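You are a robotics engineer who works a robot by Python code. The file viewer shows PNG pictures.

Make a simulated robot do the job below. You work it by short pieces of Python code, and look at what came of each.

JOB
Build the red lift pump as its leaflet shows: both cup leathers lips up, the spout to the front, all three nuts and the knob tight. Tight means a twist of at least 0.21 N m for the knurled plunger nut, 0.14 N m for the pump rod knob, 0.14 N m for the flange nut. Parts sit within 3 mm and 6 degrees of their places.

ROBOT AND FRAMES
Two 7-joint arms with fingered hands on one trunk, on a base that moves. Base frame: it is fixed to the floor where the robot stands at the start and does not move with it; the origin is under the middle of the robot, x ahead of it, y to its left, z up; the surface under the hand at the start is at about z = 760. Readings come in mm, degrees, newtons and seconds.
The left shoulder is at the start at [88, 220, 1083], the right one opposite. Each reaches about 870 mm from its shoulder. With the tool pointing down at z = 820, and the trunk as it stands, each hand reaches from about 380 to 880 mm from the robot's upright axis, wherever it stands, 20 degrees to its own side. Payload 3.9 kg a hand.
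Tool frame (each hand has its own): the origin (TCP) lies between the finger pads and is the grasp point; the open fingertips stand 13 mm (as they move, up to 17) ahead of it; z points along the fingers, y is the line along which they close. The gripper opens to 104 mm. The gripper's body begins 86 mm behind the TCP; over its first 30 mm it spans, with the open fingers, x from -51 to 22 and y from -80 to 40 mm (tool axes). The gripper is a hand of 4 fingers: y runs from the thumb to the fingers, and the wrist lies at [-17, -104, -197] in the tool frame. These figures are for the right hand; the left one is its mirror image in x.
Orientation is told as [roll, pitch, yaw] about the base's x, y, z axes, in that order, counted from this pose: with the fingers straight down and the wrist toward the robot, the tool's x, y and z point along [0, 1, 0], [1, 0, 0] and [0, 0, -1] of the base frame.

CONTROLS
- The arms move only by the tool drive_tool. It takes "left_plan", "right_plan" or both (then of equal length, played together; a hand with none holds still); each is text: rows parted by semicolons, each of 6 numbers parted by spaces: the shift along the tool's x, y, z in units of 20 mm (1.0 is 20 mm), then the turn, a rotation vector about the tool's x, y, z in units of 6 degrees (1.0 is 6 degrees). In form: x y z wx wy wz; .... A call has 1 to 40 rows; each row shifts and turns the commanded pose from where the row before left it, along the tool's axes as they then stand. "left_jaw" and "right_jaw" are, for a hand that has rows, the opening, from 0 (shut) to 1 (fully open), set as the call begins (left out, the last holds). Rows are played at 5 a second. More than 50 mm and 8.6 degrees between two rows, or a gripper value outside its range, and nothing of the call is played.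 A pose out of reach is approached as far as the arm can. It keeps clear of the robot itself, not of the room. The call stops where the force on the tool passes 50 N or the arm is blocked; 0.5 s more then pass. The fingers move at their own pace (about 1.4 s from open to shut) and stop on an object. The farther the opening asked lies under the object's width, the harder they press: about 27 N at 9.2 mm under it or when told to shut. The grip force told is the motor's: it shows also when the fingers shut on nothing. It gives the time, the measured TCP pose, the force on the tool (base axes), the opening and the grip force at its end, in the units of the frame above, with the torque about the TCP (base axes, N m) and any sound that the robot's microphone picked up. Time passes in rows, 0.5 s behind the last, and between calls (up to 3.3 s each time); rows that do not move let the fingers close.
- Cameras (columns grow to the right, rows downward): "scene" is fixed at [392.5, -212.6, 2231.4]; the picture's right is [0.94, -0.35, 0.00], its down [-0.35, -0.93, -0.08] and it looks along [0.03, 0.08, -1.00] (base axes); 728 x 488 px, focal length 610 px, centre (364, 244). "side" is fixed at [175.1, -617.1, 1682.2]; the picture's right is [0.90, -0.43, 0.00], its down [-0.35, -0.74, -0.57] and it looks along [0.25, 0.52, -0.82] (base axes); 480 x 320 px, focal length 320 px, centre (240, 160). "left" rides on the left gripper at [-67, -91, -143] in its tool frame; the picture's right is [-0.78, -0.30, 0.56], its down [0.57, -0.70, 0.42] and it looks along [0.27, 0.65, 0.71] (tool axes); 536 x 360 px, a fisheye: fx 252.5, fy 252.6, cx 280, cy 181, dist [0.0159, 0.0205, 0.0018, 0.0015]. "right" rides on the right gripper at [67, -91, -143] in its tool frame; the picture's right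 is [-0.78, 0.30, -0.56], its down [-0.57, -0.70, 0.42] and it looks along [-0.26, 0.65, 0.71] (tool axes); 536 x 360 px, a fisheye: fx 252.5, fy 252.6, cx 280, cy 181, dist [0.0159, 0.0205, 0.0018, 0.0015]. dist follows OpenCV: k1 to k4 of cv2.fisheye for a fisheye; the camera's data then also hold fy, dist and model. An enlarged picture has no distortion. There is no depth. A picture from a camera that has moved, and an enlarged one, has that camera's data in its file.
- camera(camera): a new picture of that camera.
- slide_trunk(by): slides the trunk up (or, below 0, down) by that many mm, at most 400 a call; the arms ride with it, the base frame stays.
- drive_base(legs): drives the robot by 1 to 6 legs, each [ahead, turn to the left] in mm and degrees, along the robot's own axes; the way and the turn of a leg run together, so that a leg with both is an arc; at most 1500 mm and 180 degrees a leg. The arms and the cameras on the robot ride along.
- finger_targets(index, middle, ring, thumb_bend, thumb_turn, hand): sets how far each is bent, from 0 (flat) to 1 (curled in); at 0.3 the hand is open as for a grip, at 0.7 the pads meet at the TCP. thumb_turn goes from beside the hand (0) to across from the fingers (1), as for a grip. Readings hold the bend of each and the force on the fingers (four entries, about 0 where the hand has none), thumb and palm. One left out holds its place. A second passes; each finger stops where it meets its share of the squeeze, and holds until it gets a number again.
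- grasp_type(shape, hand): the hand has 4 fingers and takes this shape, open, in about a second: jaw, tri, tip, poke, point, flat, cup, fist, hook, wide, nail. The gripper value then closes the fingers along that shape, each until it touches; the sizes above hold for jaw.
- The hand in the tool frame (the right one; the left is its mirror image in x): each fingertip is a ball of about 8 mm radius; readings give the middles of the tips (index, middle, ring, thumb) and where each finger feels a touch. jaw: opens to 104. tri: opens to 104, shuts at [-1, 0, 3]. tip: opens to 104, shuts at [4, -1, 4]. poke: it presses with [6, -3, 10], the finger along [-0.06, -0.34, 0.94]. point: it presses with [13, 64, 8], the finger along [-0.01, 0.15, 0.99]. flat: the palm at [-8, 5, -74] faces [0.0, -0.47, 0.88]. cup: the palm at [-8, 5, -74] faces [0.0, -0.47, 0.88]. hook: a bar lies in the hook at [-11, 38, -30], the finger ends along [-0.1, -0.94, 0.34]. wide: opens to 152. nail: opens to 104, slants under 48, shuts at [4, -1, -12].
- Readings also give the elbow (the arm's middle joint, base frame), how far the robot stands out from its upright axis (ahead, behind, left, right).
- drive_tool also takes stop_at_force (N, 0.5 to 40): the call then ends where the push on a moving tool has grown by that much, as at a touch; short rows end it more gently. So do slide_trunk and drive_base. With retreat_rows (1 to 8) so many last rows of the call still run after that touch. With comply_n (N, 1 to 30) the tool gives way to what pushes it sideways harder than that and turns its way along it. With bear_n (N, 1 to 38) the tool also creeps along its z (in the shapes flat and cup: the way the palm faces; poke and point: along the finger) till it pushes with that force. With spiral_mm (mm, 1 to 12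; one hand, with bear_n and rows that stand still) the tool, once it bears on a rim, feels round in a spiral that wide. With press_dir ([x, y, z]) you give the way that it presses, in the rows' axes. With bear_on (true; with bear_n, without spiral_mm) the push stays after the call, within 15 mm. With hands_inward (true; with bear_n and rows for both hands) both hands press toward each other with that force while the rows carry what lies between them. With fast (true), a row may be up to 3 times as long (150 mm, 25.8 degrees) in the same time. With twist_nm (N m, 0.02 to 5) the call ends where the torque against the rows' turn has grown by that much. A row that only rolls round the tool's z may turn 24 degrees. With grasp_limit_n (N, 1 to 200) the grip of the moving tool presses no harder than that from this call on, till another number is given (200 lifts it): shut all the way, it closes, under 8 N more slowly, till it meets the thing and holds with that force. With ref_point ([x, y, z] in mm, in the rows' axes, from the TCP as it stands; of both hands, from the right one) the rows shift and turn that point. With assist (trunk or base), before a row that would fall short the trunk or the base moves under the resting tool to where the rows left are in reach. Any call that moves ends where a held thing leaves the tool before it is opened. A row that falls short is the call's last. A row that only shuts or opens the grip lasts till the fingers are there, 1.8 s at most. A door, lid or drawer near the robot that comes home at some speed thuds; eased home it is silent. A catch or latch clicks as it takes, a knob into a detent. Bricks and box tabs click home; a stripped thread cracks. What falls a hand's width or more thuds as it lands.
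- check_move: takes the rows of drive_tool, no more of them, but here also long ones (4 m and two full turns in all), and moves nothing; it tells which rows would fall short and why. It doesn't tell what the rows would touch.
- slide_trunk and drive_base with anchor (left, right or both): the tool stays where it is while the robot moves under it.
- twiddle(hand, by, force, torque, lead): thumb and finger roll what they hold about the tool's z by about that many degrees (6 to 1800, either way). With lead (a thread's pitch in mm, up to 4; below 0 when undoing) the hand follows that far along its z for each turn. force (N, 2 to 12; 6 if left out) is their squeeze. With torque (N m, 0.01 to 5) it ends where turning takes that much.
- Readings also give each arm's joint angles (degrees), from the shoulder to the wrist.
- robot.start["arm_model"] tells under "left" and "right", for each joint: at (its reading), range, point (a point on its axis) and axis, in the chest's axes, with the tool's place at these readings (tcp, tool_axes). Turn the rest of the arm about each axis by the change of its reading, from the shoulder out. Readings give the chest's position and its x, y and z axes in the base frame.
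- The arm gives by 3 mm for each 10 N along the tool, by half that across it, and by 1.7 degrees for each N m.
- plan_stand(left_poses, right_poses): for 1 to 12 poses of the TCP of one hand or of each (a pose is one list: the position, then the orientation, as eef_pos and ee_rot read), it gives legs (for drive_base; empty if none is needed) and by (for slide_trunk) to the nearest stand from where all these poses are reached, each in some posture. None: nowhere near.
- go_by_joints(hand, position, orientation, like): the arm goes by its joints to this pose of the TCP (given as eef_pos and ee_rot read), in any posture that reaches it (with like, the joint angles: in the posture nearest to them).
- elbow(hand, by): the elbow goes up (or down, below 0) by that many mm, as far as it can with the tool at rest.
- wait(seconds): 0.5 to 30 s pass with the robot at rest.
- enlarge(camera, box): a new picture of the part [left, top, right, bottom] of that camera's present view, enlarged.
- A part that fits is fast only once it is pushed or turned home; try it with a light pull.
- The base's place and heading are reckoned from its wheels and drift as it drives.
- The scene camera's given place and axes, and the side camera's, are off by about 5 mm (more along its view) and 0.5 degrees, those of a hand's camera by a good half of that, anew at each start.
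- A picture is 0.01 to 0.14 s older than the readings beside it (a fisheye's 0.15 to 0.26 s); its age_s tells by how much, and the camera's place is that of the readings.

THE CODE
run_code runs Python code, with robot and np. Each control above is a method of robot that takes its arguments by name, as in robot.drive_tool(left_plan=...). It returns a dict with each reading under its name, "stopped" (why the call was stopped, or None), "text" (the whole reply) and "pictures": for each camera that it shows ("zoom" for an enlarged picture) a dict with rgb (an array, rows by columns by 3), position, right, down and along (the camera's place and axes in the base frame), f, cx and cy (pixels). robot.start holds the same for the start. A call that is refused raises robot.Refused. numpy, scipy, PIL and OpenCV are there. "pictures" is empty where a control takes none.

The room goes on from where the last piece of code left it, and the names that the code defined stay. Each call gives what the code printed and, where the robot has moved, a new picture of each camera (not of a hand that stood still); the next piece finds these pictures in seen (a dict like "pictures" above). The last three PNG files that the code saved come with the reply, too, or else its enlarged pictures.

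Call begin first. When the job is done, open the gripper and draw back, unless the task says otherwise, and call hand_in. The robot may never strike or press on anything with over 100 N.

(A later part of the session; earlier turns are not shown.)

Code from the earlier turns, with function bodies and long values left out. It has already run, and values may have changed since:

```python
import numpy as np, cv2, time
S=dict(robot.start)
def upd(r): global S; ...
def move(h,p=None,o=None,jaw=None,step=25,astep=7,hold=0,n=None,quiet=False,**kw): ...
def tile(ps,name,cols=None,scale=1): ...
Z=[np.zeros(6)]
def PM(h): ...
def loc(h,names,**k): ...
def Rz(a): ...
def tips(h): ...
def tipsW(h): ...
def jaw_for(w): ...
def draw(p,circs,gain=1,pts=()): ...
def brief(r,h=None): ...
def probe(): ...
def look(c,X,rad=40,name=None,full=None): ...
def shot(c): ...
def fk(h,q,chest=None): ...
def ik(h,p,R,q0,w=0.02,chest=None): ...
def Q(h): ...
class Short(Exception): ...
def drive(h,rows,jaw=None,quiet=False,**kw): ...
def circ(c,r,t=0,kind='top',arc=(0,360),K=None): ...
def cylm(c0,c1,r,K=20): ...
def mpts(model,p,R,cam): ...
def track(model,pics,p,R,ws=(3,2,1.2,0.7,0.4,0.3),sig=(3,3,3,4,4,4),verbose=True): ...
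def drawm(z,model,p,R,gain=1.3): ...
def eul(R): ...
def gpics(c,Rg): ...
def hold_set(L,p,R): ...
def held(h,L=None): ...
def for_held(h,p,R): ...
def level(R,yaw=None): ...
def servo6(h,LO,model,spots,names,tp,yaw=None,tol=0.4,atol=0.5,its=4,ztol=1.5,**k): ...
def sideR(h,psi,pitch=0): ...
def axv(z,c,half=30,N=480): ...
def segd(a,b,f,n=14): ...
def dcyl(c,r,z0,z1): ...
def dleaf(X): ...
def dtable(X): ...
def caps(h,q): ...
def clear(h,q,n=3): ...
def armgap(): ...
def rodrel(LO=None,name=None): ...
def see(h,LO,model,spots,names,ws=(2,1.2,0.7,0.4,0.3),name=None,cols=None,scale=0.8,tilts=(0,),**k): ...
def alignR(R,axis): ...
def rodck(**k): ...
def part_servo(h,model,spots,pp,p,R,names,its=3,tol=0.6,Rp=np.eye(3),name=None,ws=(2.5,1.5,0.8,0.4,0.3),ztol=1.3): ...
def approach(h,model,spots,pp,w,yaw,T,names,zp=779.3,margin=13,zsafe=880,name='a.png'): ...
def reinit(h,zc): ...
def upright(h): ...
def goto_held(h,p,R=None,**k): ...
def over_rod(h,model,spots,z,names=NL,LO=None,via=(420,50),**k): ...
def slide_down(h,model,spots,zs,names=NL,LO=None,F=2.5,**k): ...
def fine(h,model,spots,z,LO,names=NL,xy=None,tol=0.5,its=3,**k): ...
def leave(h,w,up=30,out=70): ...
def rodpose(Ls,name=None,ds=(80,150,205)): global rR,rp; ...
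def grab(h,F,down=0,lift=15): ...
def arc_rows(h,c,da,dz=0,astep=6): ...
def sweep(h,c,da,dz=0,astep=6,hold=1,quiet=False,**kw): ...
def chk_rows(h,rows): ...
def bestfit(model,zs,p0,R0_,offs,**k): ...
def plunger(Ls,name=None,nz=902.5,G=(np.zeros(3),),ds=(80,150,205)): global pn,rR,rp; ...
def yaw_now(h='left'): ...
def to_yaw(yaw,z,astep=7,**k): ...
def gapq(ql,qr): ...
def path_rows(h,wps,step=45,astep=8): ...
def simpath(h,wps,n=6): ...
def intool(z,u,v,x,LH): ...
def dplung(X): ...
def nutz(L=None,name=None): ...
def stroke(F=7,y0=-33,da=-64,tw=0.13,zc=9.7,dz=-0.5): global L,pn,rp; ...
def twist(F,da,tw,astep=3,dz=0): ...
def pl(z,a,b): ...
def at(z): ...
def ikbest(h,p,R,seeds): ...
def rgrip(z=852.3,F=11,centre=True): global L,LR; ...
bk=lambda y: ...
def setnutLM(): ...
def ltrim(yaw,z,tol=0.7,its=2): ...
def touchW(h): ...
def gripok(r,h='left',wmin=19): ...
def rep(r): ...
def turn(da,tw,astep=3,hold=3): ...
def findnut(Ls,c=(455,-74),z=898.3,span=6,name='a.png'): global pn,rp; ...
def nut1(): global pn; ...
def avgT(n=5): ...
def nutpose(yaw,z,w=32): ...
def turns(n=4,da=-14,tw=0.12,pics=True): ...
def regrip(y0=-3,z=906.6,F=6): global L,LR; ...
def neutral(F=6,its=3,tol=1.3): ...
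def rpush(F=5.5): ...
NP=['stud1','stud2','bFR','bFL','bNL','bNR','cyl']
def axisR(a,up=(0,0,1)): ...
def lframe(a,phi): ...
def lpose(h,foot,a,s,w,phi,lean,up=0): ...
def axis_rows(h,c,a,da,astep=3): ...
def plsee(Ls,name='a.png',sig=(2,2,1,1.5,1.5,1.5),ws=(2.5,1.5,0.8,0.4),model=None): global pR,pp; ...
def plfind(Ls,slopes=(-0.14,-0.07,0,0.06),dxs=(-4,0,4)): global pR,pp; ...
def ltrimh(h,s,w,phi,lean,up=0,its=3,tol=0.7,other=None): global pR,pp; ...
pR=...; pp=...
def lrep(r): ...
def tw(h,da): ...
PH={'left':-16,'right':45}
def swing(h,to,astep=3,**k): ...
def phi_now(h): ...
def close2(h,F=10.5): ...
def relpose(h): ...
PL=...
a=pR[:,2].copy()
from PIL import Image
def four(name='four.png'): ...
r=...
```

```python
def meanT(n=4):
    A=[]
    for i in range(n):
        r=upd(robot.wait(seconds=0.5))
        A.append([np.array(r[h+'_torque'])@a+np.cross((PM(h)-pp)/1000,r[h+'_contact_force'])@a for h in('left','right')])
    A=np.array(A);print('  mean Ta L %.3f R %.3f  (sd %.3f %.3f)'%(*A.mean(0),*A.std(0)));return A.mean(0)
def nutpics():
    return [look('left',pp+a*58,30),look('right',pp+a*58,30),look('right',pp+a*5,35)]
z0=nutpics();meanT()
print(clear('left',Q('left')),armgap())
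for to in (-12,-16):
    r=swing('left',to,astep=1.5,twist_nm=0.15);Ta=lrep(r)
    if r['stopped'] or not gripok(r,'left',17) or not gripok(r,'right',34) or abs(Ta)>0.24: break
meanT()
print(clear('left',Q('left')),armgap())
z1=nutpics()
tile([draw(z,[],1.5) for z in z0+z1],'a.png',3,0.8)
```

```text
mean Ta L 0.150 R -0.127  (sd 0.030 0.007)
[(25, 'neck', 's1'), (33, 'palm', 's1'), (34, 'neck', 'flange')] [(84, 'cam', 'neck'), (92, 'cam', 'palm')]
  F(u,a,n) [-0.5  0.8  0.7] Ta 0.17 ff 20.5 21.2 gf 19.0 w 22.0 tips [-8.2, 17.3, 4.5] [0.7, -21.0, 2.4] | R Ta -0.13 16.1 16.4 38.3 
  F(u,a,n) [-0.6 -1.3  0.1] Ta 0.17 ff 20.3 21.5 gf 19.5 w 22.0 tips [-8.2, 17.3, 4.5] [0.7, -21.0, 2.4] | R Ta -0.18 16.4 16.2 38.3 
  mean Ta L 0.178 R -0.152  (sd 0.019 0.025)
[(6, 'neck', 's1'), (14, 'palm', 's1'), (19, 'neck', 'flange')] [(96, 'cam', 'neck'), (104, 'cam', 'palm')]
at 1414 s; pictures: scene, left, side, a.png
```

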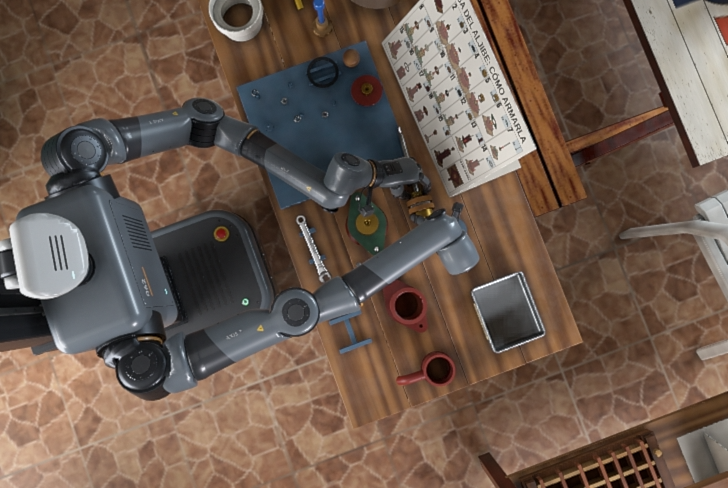

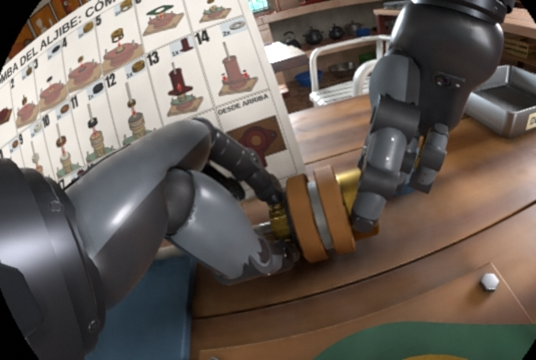

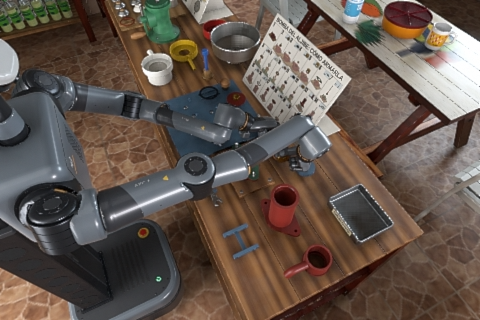

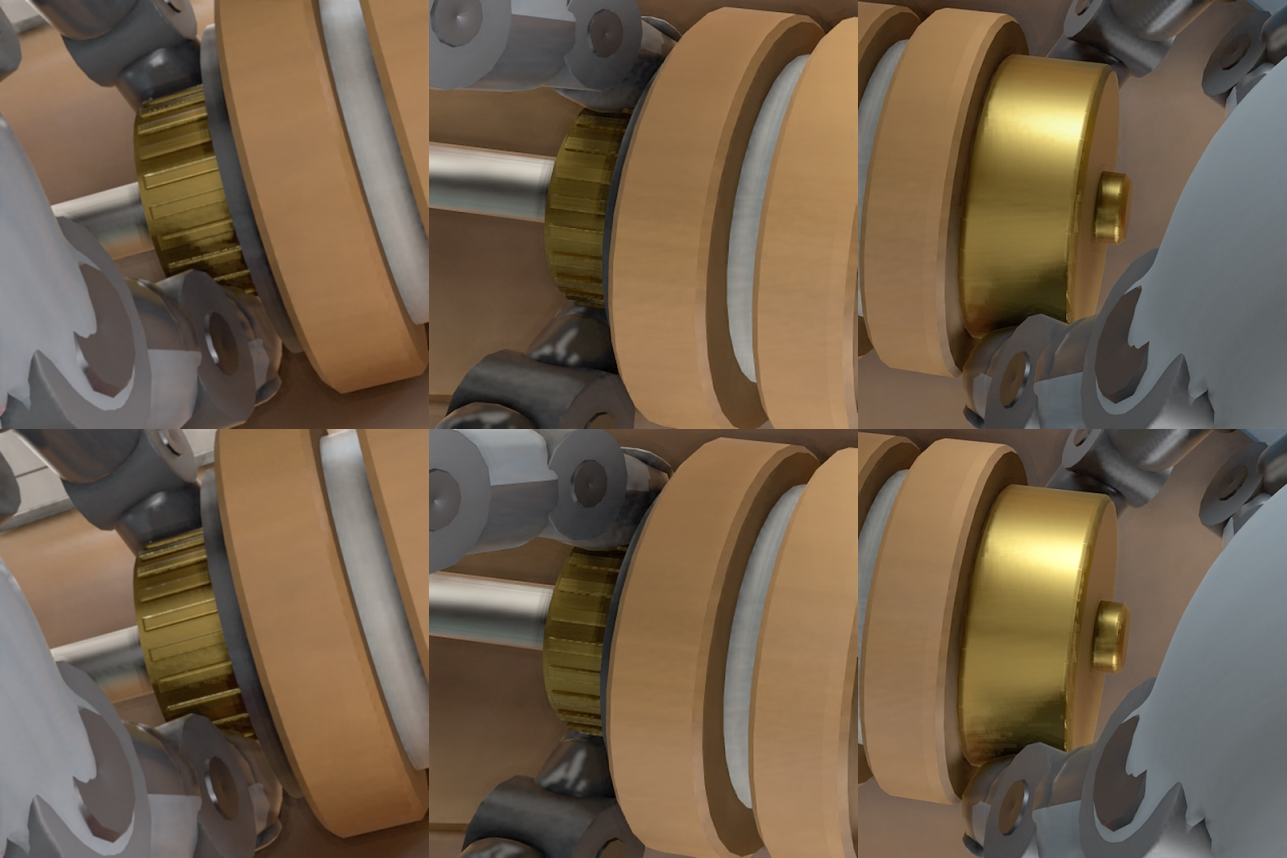

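```python
r=swing('left',-14,astep=1);lrep(r)
r=drive('right',Z*4,jaw=jaw_for(54),quiet=True);lrep(r)
print(phi_now('right'))
rows=axis_rows('right',pp,a,14-PH['right'],3);print(chk_rows('right',rows)[:200])
r=swing('right',14,astep=2.5,stop_at_force=3);lrep(r)
print(clear('right',Q('right')),armgap())
d=relpose('right')
tile([draw(z,[],1.5) for z in nutpics()],'a.png',3,0.8)
```

```text
F(u,a,n) [ 0.8 -0.7  1.4] Ta 0.07 ff 20.9 20.4 gf 19.3 w 22.0 tips [-8.2, 17.3, 4.5] [0.7, -21.0, 2.4] | R Ta -0.10 16.6 16.0 38.3 
  F(u,a,n) [0.2 0.  0.1] Ta 0.01 ff 19.4 18.7 gf 18.5 w 21.4 tips [-8.2, 17.3, 4.5] [0.7, -21.0, 2.4] | R Ta -0.03 5.9 0.0 53.0 
43.676082854187364
every row is in reach
right fingertips at the last pose, as now bent (base frame): [[618.0, -105.0, 778.0], [584.0, -141.0, 820.0], [574.0, -160.0, 818.0], [551.0, -97.0, 795.0]]
R pos [ 591.9 -105.9  797. ] rot [ 25.1  44.  -19.9] F [-0.2 -0.4 -1.1] T [ 0.02 -0.01  0.03] w 64.0 gf 0.1 t 1417.9
  STOPPED: stopped in row 3 (right hand): the force on the tool changed by as much as was asked; the commanded pose now l
  extra {'stops so far': '1, the hardest at 61 N'}
  F(u,a,n) [1.  0.5 2.1] Ta 0.02 ff 17.2 15.6 gf 18.7 w 20.6 tips [-7.8, 14.9, 2.9] [0.8, -18.5, 1.2] | R Ta -0.01 0.3 0.0 64.0 stopped in row 3 (right hand): the force on the tool changed by as much as was asked; the commanded pose now lies on the row's line, as far along as the tool got
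[(44, 'palm', 'table'), (73, 'fore', 'cyl'), (76, 'neck', 'cyl')] [(93, 'cam', 'neck'), (101, 'cam', 'palm')]
   right pinch (u,s,n) [2.47 7.51 5.36] inl 84 axis [0.109, 0.988, -0.111]
at 1419 s; pictures: scene, right, side, a.png
```

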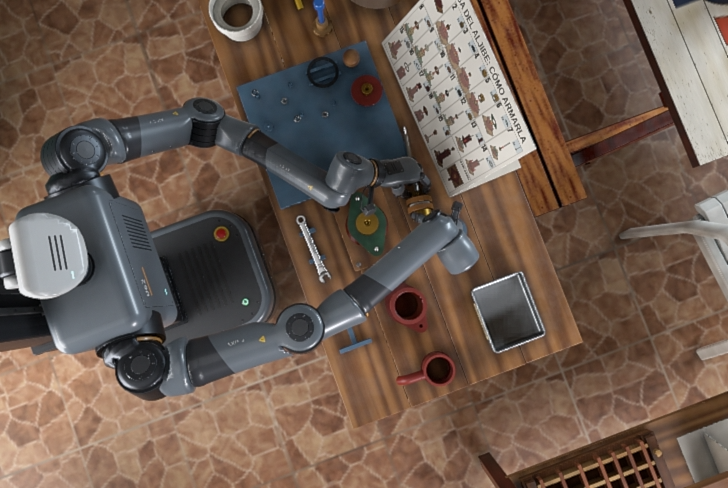

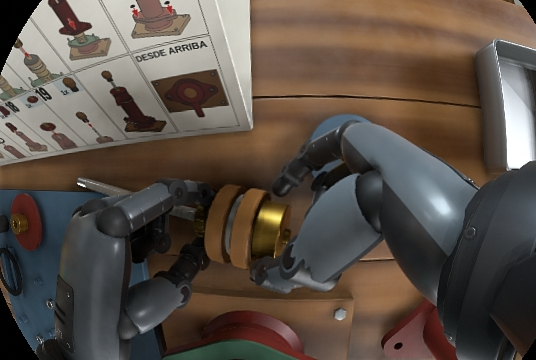

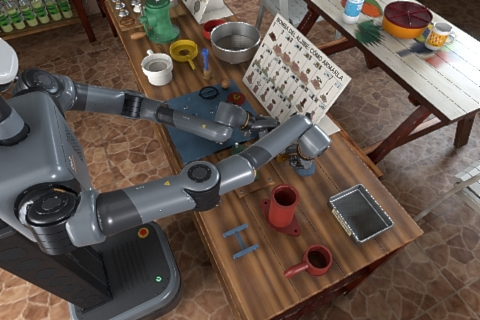

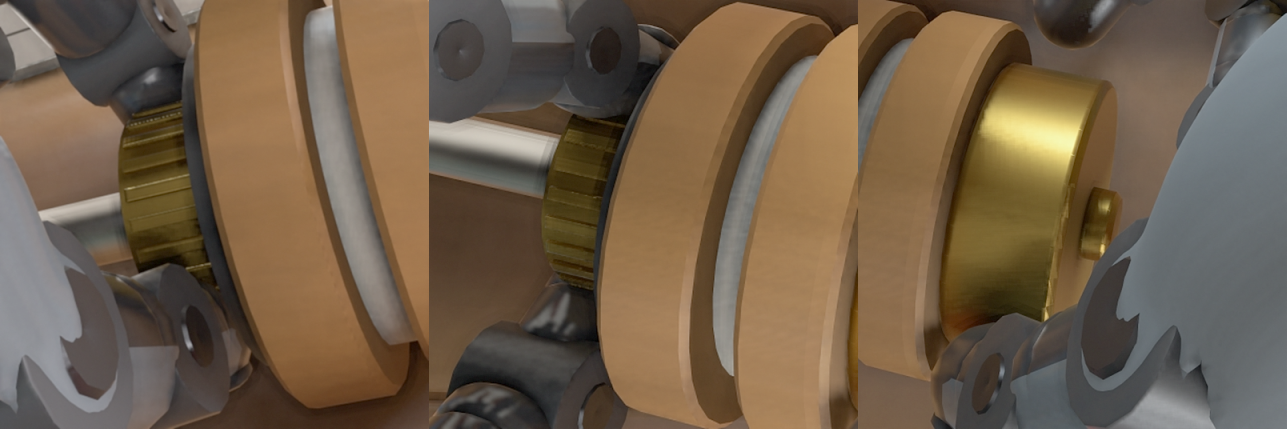

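```python
import inspect
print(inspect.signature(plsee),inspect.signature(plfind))
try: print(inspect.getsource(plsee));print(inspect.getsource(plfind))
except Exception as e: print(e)
brief(upd(robot.wait(seconds=0.5)))
print(tips('left'),tips('right'))
four()
```

```text
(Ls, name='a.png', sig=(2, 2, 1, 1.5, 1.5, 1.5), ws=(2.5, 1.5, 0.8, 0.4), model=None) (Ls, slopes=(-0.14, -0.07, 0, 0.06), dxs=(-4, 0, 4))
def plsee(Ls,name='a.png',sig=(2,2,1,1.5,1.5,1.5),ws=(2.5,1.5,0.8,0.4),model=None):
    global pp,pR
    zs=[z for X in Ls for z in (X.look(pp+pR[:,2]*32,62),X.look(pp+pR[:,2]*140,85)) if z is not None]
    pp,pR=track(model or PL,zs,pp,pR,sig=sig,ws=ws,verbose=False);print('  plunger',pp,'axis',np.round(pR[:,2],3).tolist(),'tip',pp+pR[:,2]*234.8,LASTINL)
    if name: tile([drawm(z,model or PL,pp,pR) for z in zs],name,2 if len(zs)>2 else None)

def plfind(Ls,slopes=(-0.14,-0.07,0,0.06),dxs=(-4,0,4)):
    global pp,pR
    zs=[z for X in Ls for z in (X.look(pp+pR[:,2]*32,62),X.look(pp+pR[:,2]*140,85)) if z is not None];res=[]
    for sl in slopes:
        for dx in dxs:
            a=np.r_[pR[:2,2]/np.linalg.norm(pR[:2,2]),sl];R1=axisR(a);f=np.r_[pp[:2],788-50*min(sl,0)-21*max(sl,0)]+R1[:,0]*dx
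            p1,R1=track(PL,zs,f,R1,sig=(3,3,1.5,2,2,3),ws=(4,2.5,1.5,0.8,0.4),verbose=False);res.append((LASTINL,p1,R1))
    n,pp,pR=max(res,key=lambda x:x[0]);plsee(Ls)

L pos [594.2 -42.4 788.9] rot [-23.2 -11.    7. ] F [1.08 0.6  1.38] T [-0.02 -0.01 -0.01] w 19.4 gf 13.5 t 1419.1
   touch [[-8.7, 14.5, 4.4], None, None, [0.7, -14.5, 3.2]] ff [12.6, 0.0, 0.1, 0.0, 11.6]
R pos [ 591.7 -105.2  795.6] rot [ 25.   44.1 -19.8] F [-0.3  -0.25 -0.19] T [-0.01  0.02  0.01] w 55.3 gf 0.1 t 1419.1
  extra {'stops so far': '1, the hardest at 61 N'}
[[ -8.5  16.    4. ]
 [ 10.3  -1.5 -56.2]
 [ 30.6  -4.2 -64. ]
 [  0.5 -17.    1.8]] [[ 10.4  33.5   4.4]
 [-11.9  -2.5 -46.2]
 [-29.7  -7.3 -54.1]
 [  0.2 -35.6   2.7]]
at 1419 s; pictures: scene, side, four.png
```

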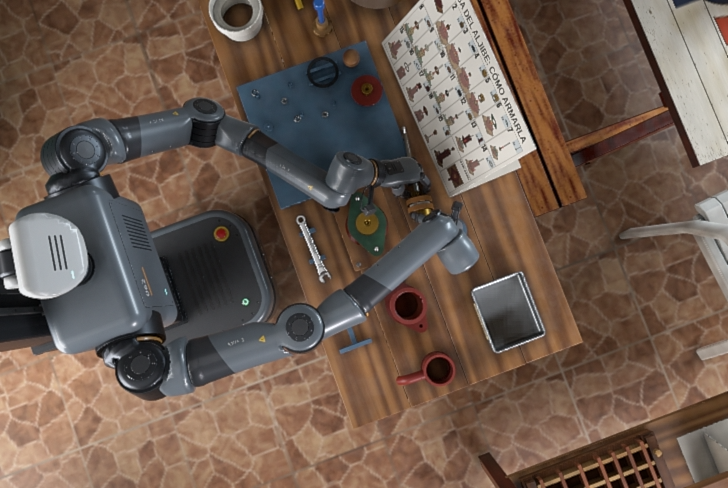

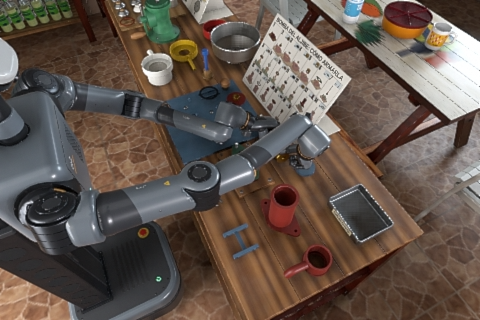

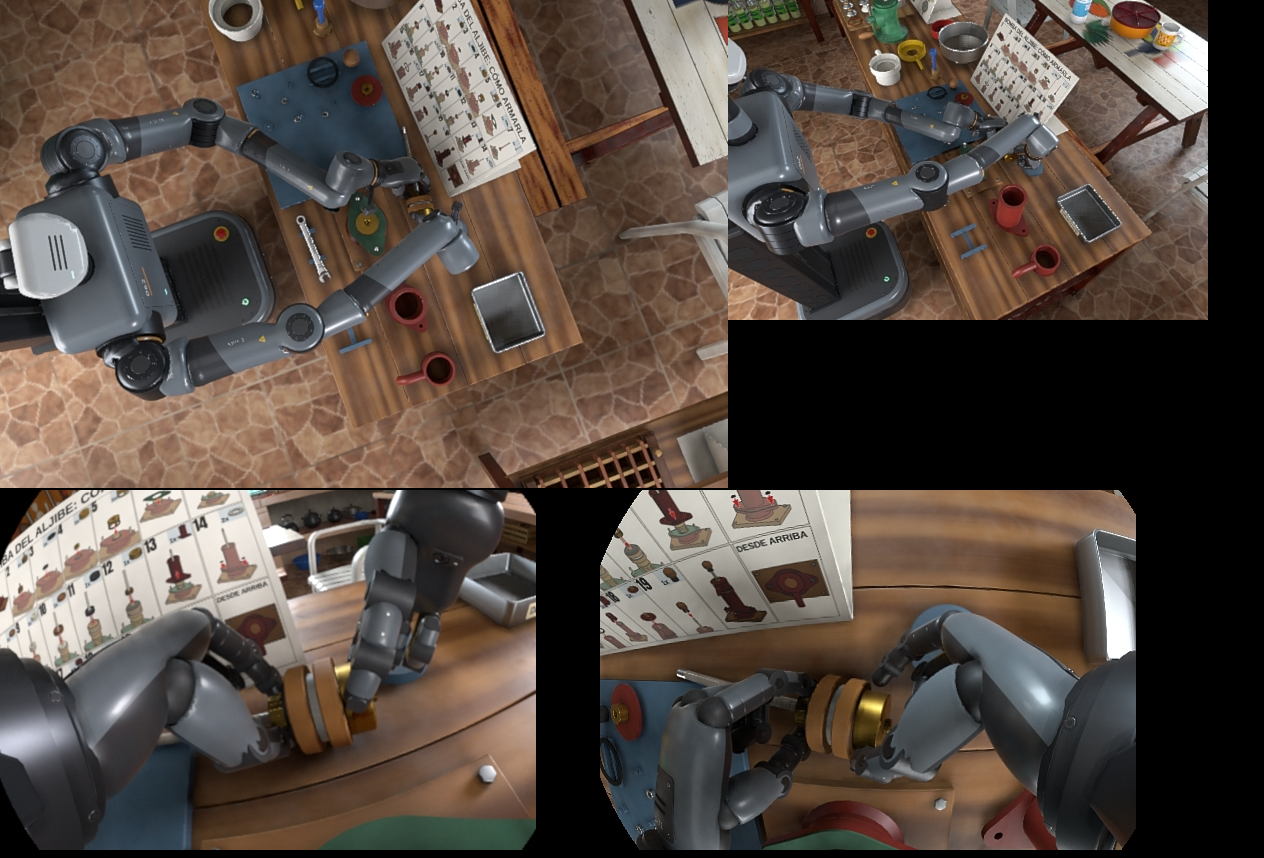

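```python
Ll=loc('left',NP);Lr=loc('right',NP)
print(pp,pR[:,2])
best=None
zs=[z for X in (Ll,Lr) for z in (X.look(pp+a*32,62),X.look(pp+a*140,85),X.look(pp+a*210,50)) if z is not None]
res=[]
for yaw in (0,-2,-4,-6):
  for sl in (-0.07,-0.03,0.0):
    aa=Rz(yaw)@np.r_[a[:2],sl];R1=axisR(aa);f=pp+a*60-R1[:,2]*60
    p1,R1=track(PL,zs,f,R1,sig=(3,3,2,2,2,3),ws=(4,2.5,1.5,0.8,0.4),verbose=False);res.append((LASTINL,p1,R1))
n,pp,pR=max(res,key=lambda x:x[0]);print([x[0] for x in res])
plsee([Ll,Lr]);a=pR[:,2].copy()
for h in('left','right'):
    T=tipsW(h)[[0,3]];print(h,(T-pp)@lframe(a,0),phi_now(h))
```

```text
loc left [594.4  -41.13 787.06] [-23.27 -11.14   6.85] corr [ 0.45  0.37 -0.33] {'bFR': (0.08, 0.7)}
loc right [ 592.04 -106.67  795.57] [ 25.02  44.11 -19.79] corr [-0.82 -1.32  0.63] {'bFR': (0.08, 0.7)}
[ 586.72 -108.38  791.72] [ 0.11  0.99 -0.08]
[160, 162, 158, 144, 152, 140, 207, 210, 187, 215, 167, 169]
  plunger [ 584.14 -107.85  793.24] axis [0.165, 0.98, -0.108] tip [622.83 122.34 767.79] 196
left [[ 16.83  62.93   3.44]
 [-16.53  63.5   -4.43]] -14.36212773528084
right [[ 33.56  11.44 -19.57]
 [-18.94   5.81  26.19]] 40.6509162608748
at 1420 s; pictures: scene, side, a.png
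```

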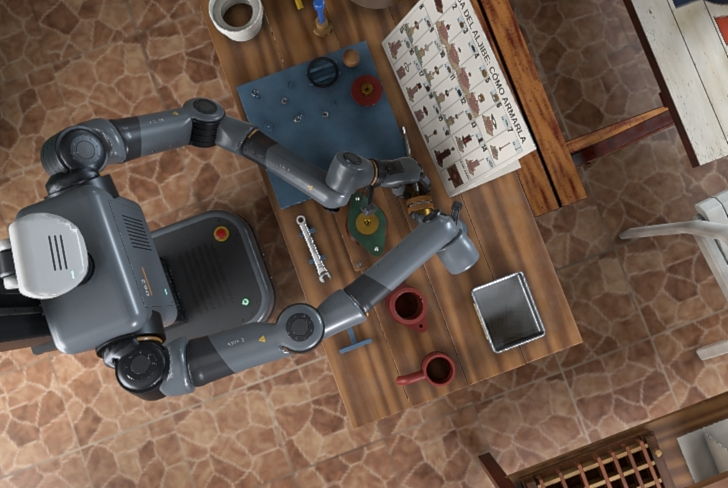

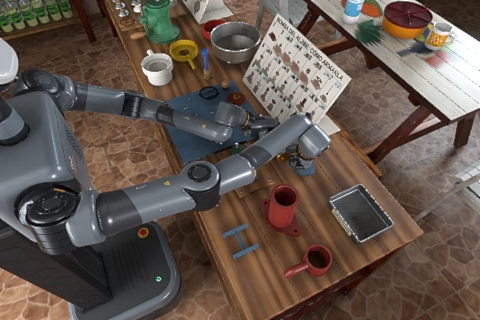

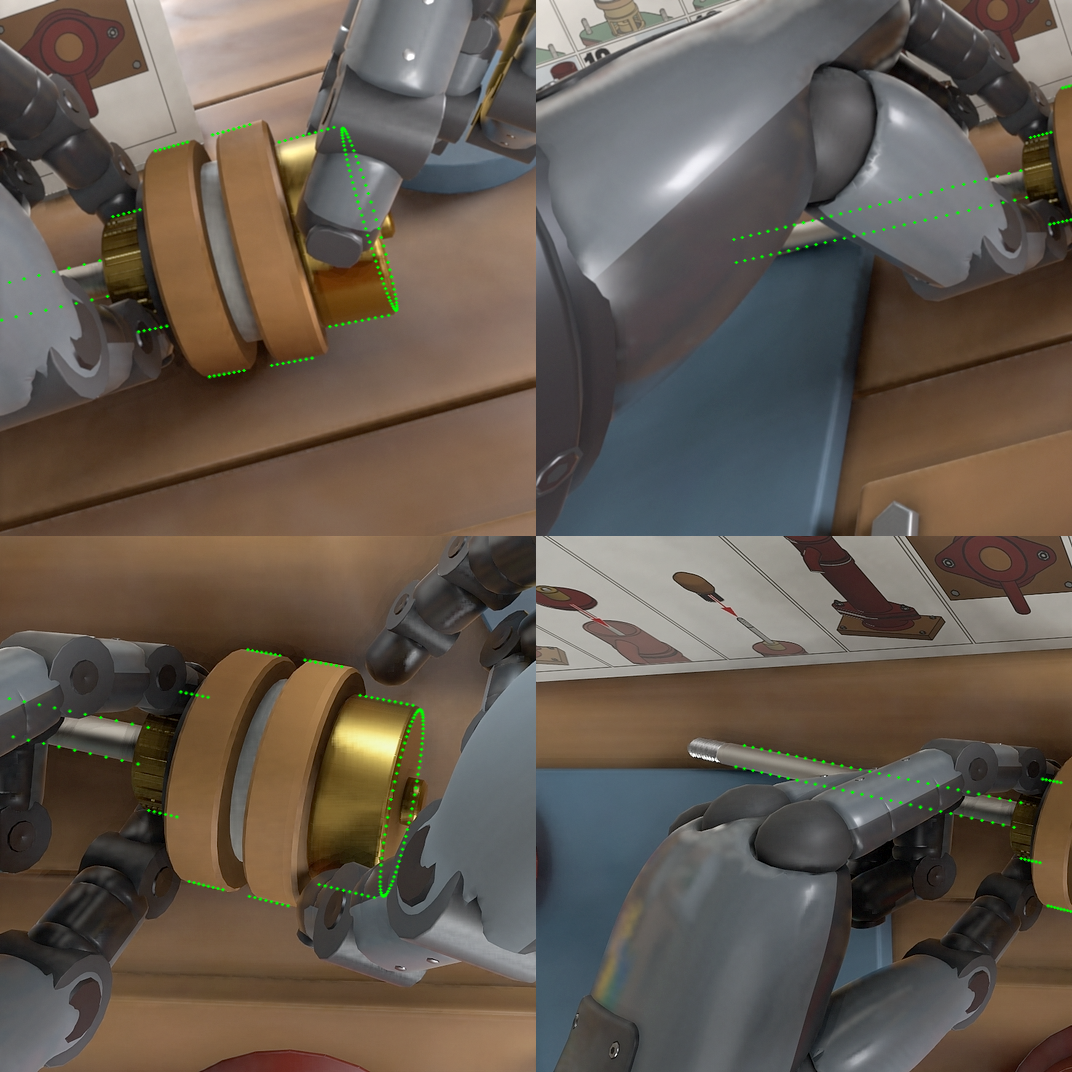

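```python
PH['right']=40
p,R=lpose('right',pp,a,4.5,48,40,33)
r=move('right',p,R,jaw=jaw_for(58),step=2,astep=1,hold=1,quiet=True,stop_at_force=3);lrep(r)
if not r['stopped']:
    r=swing('right',17,astep=2.5,stop_at_force=3);lrep(r)
print(clear('right',Q('right')),armgap(),PH,phi_now('right'))
if not r['stopped']:
    X,zs,p1,R1=ltrimh('right',5,48,17,33,up=-1)
    tile([drawm(z,PL,p1,R1) for z in zs]+[draw(look('left',pp+a*10,45),[],1.3)],'a.png',3,0.8)
```

```text
F(u,a,n) [-0.4  1.2  2.6] Ta 0.04 ff 12.4 11.6 gf 12.7 w 19.4 tips [-8.5, 16.0, 4.0] [1.3, -17.6, 3.0] | R Ta -0.04 0.0 0.1 57.6 
  F(u,a,n) [0.3 1.5 2.1] Ta 0.01 ff 11.3 11.0 gf 11.2 w 19.2 tips [-8.5, 16.0, 4.0] [0.3, -18.4, 2.4] | R Ta 0.03 0.0 0.1 57.7 
[(57, 'neck', 'cyl'), (63, 'neck', 's2'), (63, 'palm', 'flange')] [(42, 'cam', 'neck'), (48, 'cam', 'cam')] {'left': -14, 'right': 17} 17.22705973431431
   right err [ 1.97 -1.26 -1.63] obj shift [ 2.09 -0.8   0.57] 133 ['bFR', 'bFL']
   right err [-0.01  0.28 -0.54] obj shift [ 2.14 -0.7   0.13] 120 ['bFR', 'bFL']
at 1426 s; pictures: scene, right, side, a.png
```

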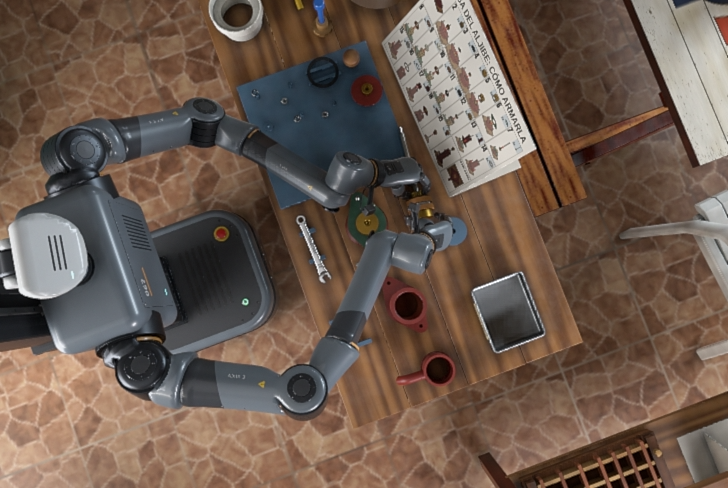

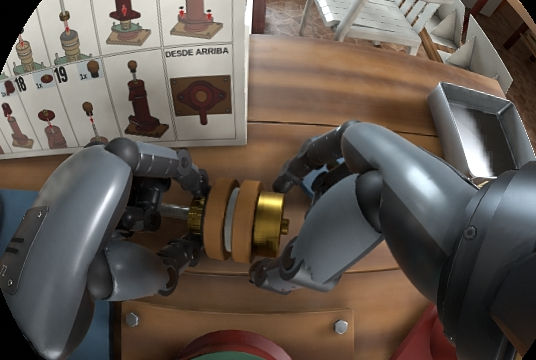

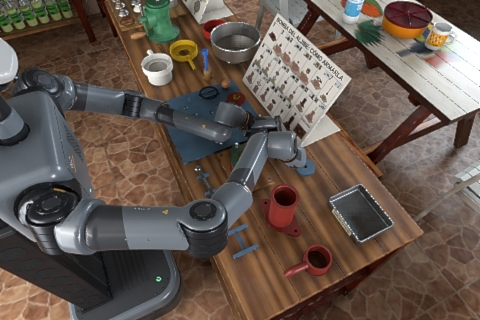

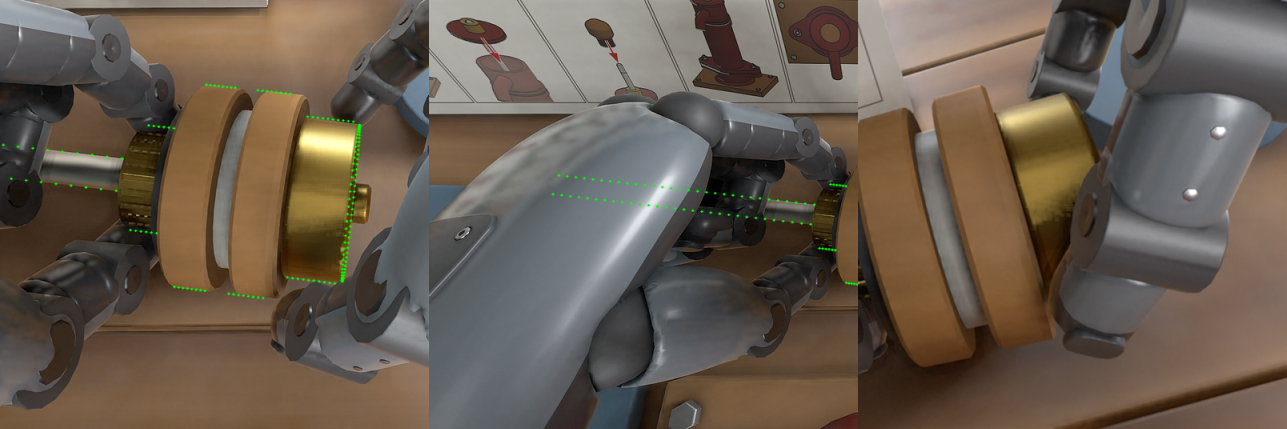

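```python
r=drive('right',Z*3,jaw=0.0,grasp_limit_n=5,quiet=True);lrep(r);w0R=r['right_gripper_width'];print(S['right_touch'])
if gripok(r,'right',37):
    r=drive('right',Z*4,jaw=jaw_for(w0R-6),grasp_limit_n=200,quiet=True);lrep(r);print(S['right_touch'])
    if gripok(r,'right',35):
        r=drive('left',Z*4,jaw=jaw_for(36),quiet=True);lrep(r)
        Ll=loc('left',NP);Lr=loc('right',NP);plsee([Ll,Lr]);a=pR[:,2].copy()
        for h in('left','right'):
            T=tipsW(h)[[0,3]];print(h,(T-pp)@lframe(a,0),phi_now(h))
```

```text
F(u,a,n) [-0.8  0.8  2.3] Ta -0.01 ff 11.0 10.5 gf 11.2 w 19.5 tips [-8.5, 16.0, 4.0] [0.3, -18.4, 2.4] | R Ta -0.05 4.8 4.2 43.4 
[[8.2, 21.1, 3.4], None, None, [1.1, -24.9, 3.1]]
  F(u,a,n) [0.9 0.6 3. ] Ta 0.01 ff 11.9 11.1 gf 12.6 w 19.4 tips [-7.8, 15.3, 3.7] [0.3, -18.4, 2.4] | R Ta 0.01 11.1 10.7 40.6 
[[8.5, 21.7, 3.6], None, None, [-0.4, -26.1, 3.0]]
  F(u,a,n) [0.  1.5 0.1] Ta 0.01 ff 0.0 0.1 gf 0.0 w 35.9 tips [-9.0, 25.1, 3.7] [0.0, -26.0, 2.8] | R Ta 0.01 10.2 9.3 40.6 
loc left [594.62 -41.54 786.73] [-23.15 -11.17   6.7 ] corr [-0.    0.81 -0.63] {'bFR': (0.07, 0.7)}
loc right [ 585.89 -110.35  793.  ] [ 23.76  19.49 -20.45] corr [-1.63  0.43  0.99] {'bFR': (0.07, 0.8), 'bFL': (0.1, 0.8)}
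  plunger [ 585.35 -108.87  791.64] axis [0.132, 0.989, -0.068] tip [616.26 123.34 775.79] 190
left [[ 26.54  64.45   4.45]
 [-23.66  61.44  -8.35]] -14.147721418377365
right [[ 27.36   3.32  -7.73]
 [-28.61   5.63   9.92]] 16.983053303359867
at 1431 s; pictures: scene, right, left, side, a.png
```

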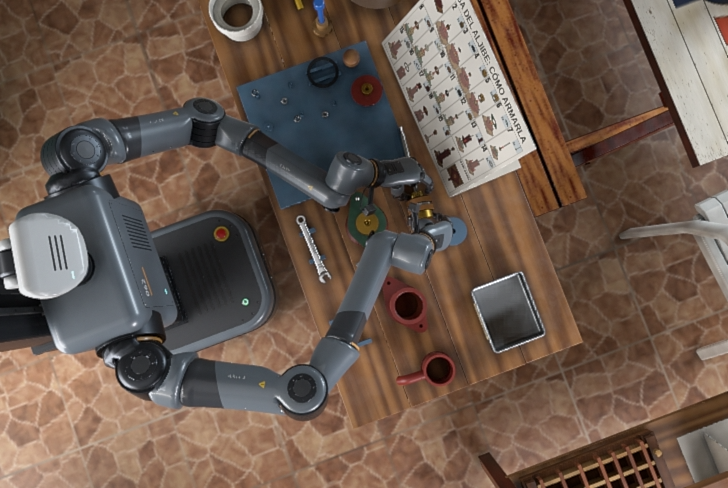

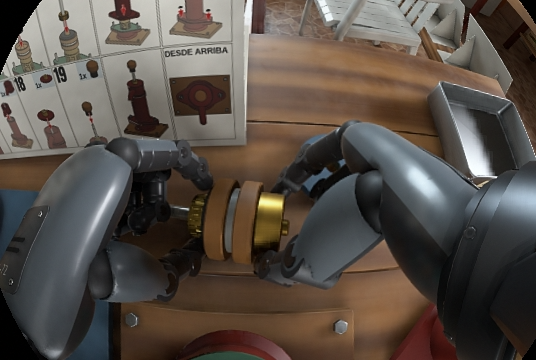

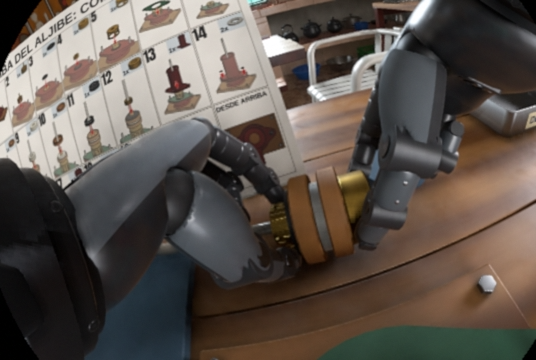

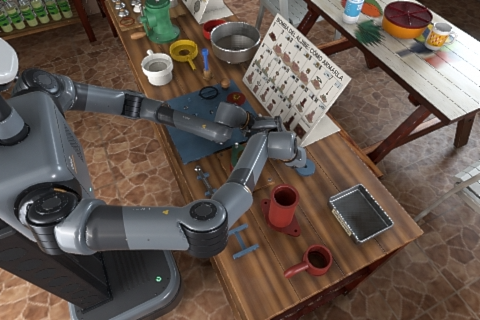

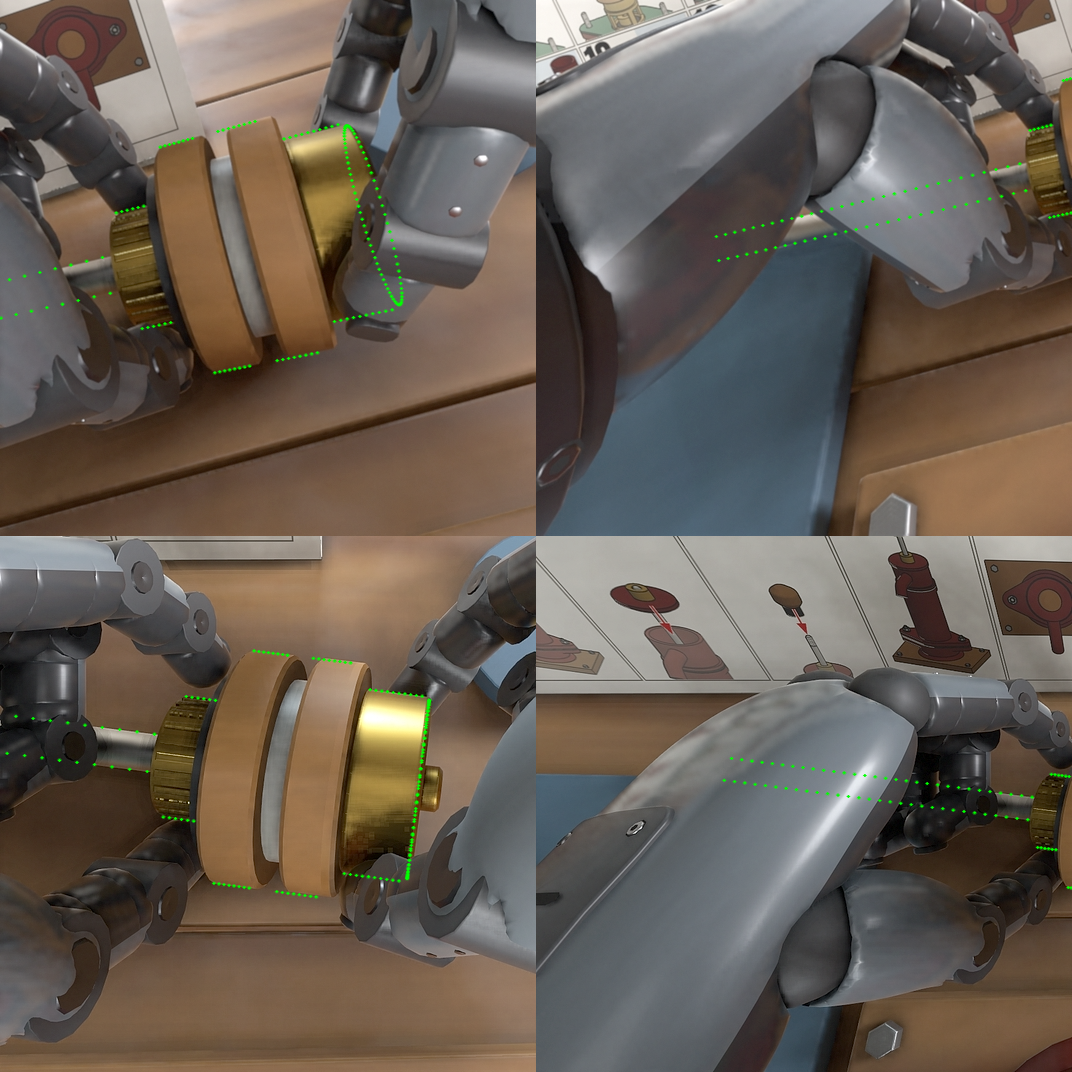

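```python
PH['left']=-14
r=swing('left',-5,astep=2,stop_at_force=3);print(armgap(),clear('left',Q('left')))
if not r['stopped']:
    X,zs,p1,R1=ltrimh('left',62.5,32,-5,16,up=-0.8)
    r=drive('left',Z*3,jaw=0.0,grasp_limit_n=4,quiet=True);lrep(r);w0L=r['left_gripper_width'];print(S['left_touch'])
    if gripok(r,'left',22):
        r=drive('left',Z*4,jaw=jaw_for(w0L-6.5),grasp_limit_n=200,quiet=True);lrep(r);print(S['left_touch'])
    if gripok(r,'left',21):
        r=drive('left',Z*4,jaw=jaw_for(w0L-9.7),grasp_limit_n=200,quiet=True);lrep(r);print(S['left_touch'])
    if gripok(r,'left',19):
        r=drive('right',Z*4,jaw=jaw_for(w0R-10),grasp_limit_n=200,quiet=True);lrep(r);print(S['right_touch'])
tile([draw(z,[],1.5) for z in nutpics()],'a.png',3,0.8)
```

```text
[(22, 'cam', 'cam'), (35, 'cam', 'neck')] [(33, 'neck', 's1'), (41, 'neck', 'flange'), (41, 'palm', 's1')]
   left err [-0.8   0.37  2.04] obj shift [-0.57  0.53  1.08] 85 ['bFR']
   left err [-1.    0.28  0.5 ] obj shift [-0.87  0.19  0.28] 81 ['bFR']
   left err [-0.34  0.68  0.53] obj shift [-0.73  0.89  0.51] 85 ['bFR']
   left err [ 0.34 -0.57  0.03] obj shift [-0.61  0.05  0.54] 78 ['bFR']
  F(u,a,n) [ 1.9 -0.6  1.1] Ta 0.00 ff 4.5 3.8 gf 4.3 w 24.4 tips [-7.7, 18.8, 3.7] [-0.2, -20.9, 2.5] | R Ta 0.03 10.3 10.4 41.0 
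[[-7.6, 14.9, 5.5], None, None, [-0.9, -14.5, 2.5]]
  F(u,a,n) [ 1.  -0.7  0.8] Ta -0.07 ff 13.5 12.5 gf 12.8 w 22.2 tips [-8.1, 18.3, 3.5] [1.0, -20.4, 2.8] | R Ta -0.02 9.8 10.3 41.1 
[[-8.6, 15.1, 3.7], None, None, [-1.0, -14.9, 2.0]]
  F(u,a,n) [ 0.8 -0.3 -0. ] Ta -0.04 ff 20.6 19.4 gf 20.6 w 21.5 tips [-8.1, 18.3, 3.5] [1.0, -18.9, 2.8] | R Ta 0.03 9.7 10.4 41.1 
[[-8.0, 16.0, 4.1], None, None, [-0.1, -14.1, 1.8]]
  F(u,a,n) [-0.6 -1.8  0.9] Ta -0.03 ff 19.5 19.1 gf 19.8 w 21.5 tips [-8.1, 18.3, 3.5] [1.0, -18.9, 2.8] | R Ta 0.07 16.9 17.5 39.1 
[[7.8, 21.8, 4.1], None, None, [0.0, -24.3, 3.0]]
at 1443 s; pictures: scene, left, side, a.png
```

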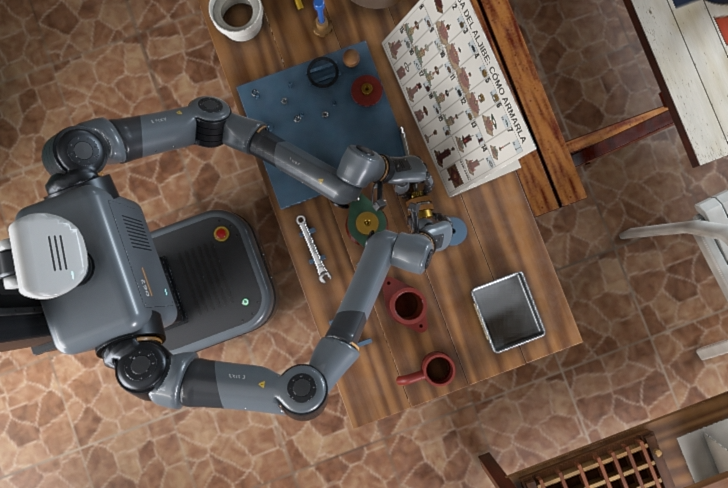

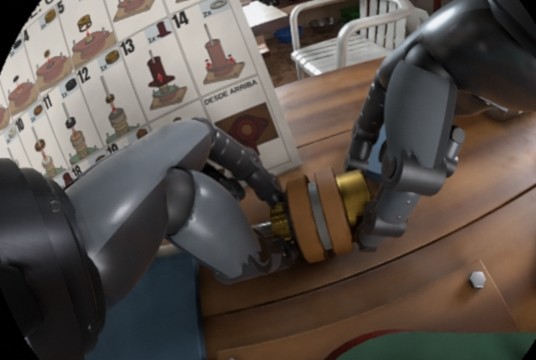

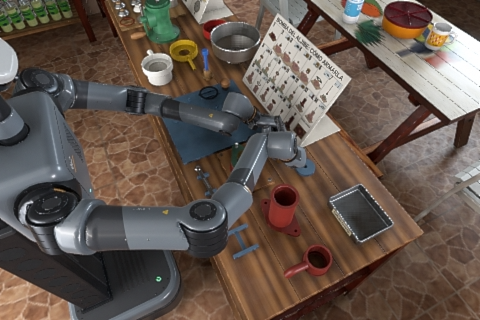

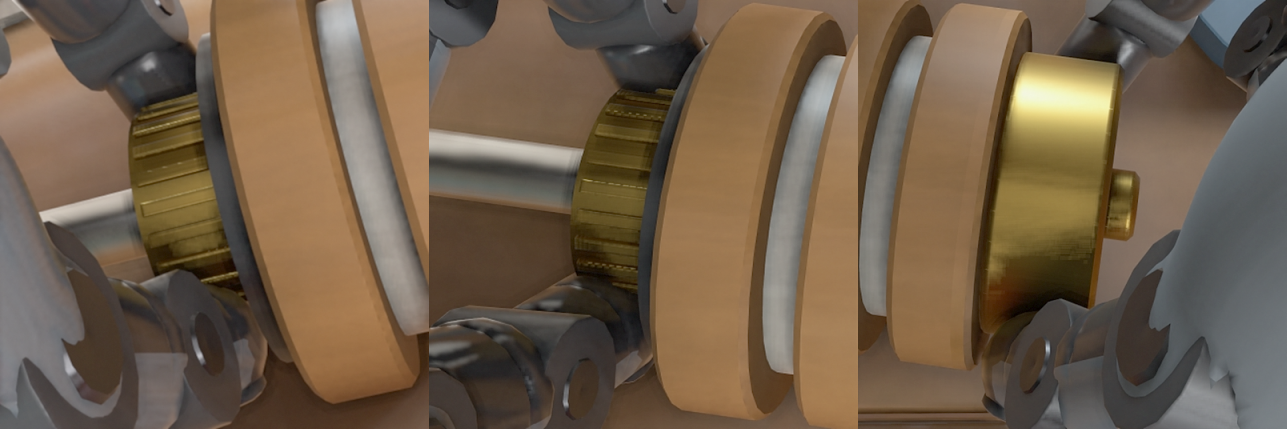

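```python
pp=p1.copy()
T0=meanT(4)
ok=lambda r: not r['stopped'] and gripok(r,'left',19) and gripok(r,'right',35)
go=True
for h,to in (('left',-10),('left',-14),('right',22),('right',27),('right',32),('right',36)):
    r=swing(h,to,astep=1.25,twist_nm=0.25,hold=1);print(h,to,end='');Ta=lrep(r)
    if not ok(r): break
    if Ta>0.2:
        m=meanT(3)
        if m[0]>0.27: break
meanT(4);print(PH)
tile([draw(z,[],1.5) for z in nutpics()],'a.png',3,0.8)
```

```text
mean Ta L -0.066 R 0.060  (sd 0.028 0.023)
left -10  F(u,a,n) [-0.3 -0.4 -0.3] Ta 0.10 ff 18.3 18.7 gf 19.0 w 21.3 tips [-8.1, 18.3, 3.5] [0.1, -18.8, 2.8] | R Ta -0.04 15.9 15.9 38.5 
left -14  F(u,a,n) [-2.9 -0.4  0.4] Ta 0.16 ff 17.4 19.8 gf 19.7 w 21.3 tips [-8.1, 18.3, 3.5] [0.1, -18.8, 2.8] | R Ta -0.06 16.5 16.2 39.2 
right 22  F(u,a,n) [-0.8  0.4 -0.1] Ta 0.16 ff 18.5 19.3 gf 18.7 w 21.2 tips [-8.2, 19.3, 3.9] [0.1, -18.8, 2.8] | R Ta -0.23 18.1 15.1 39.2 
right 27  F(u,a,n) [ 0.8  0.2 -0.4] Ta 0.19 ff 19.5 18.9 gf 18.9 w 21.4 tips [-8.2, 19.3, 3.9] [0.5, -18.5, 2.4] | R Ta -0.28 18.3 15.3 39.1 
right 32  F(u,a,n) [-0.4  0.4  0.9] Ta 0.19 ff 19.8 18.9 gf 19.9 w 21.5 tips [-8.2, 19.3, 3.9] [1.2, -19.1, 2.3] | R Ta -0.31 18.3 15.6 39.1 
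right 36  F(u,a,n) [1.1 0.3 1.8] Ta 0.23 ff 20.6 19.6 gf 20.0 w 21.9 tips [-8.2, 19.3, 3.9] [0.0, -19.0, 2.4] | R Ta -0.28 18.4 15.6 39.1 
  mean Ta L 0.047 R -0.040  (sd 0.003 0.024)
  mean Ta L -0.045 R -0.009  (sd 0.014 0.024)
{'left': -14, 'right': 36}
at 1457 s; pictures: scene, right, left, side, a.png
```

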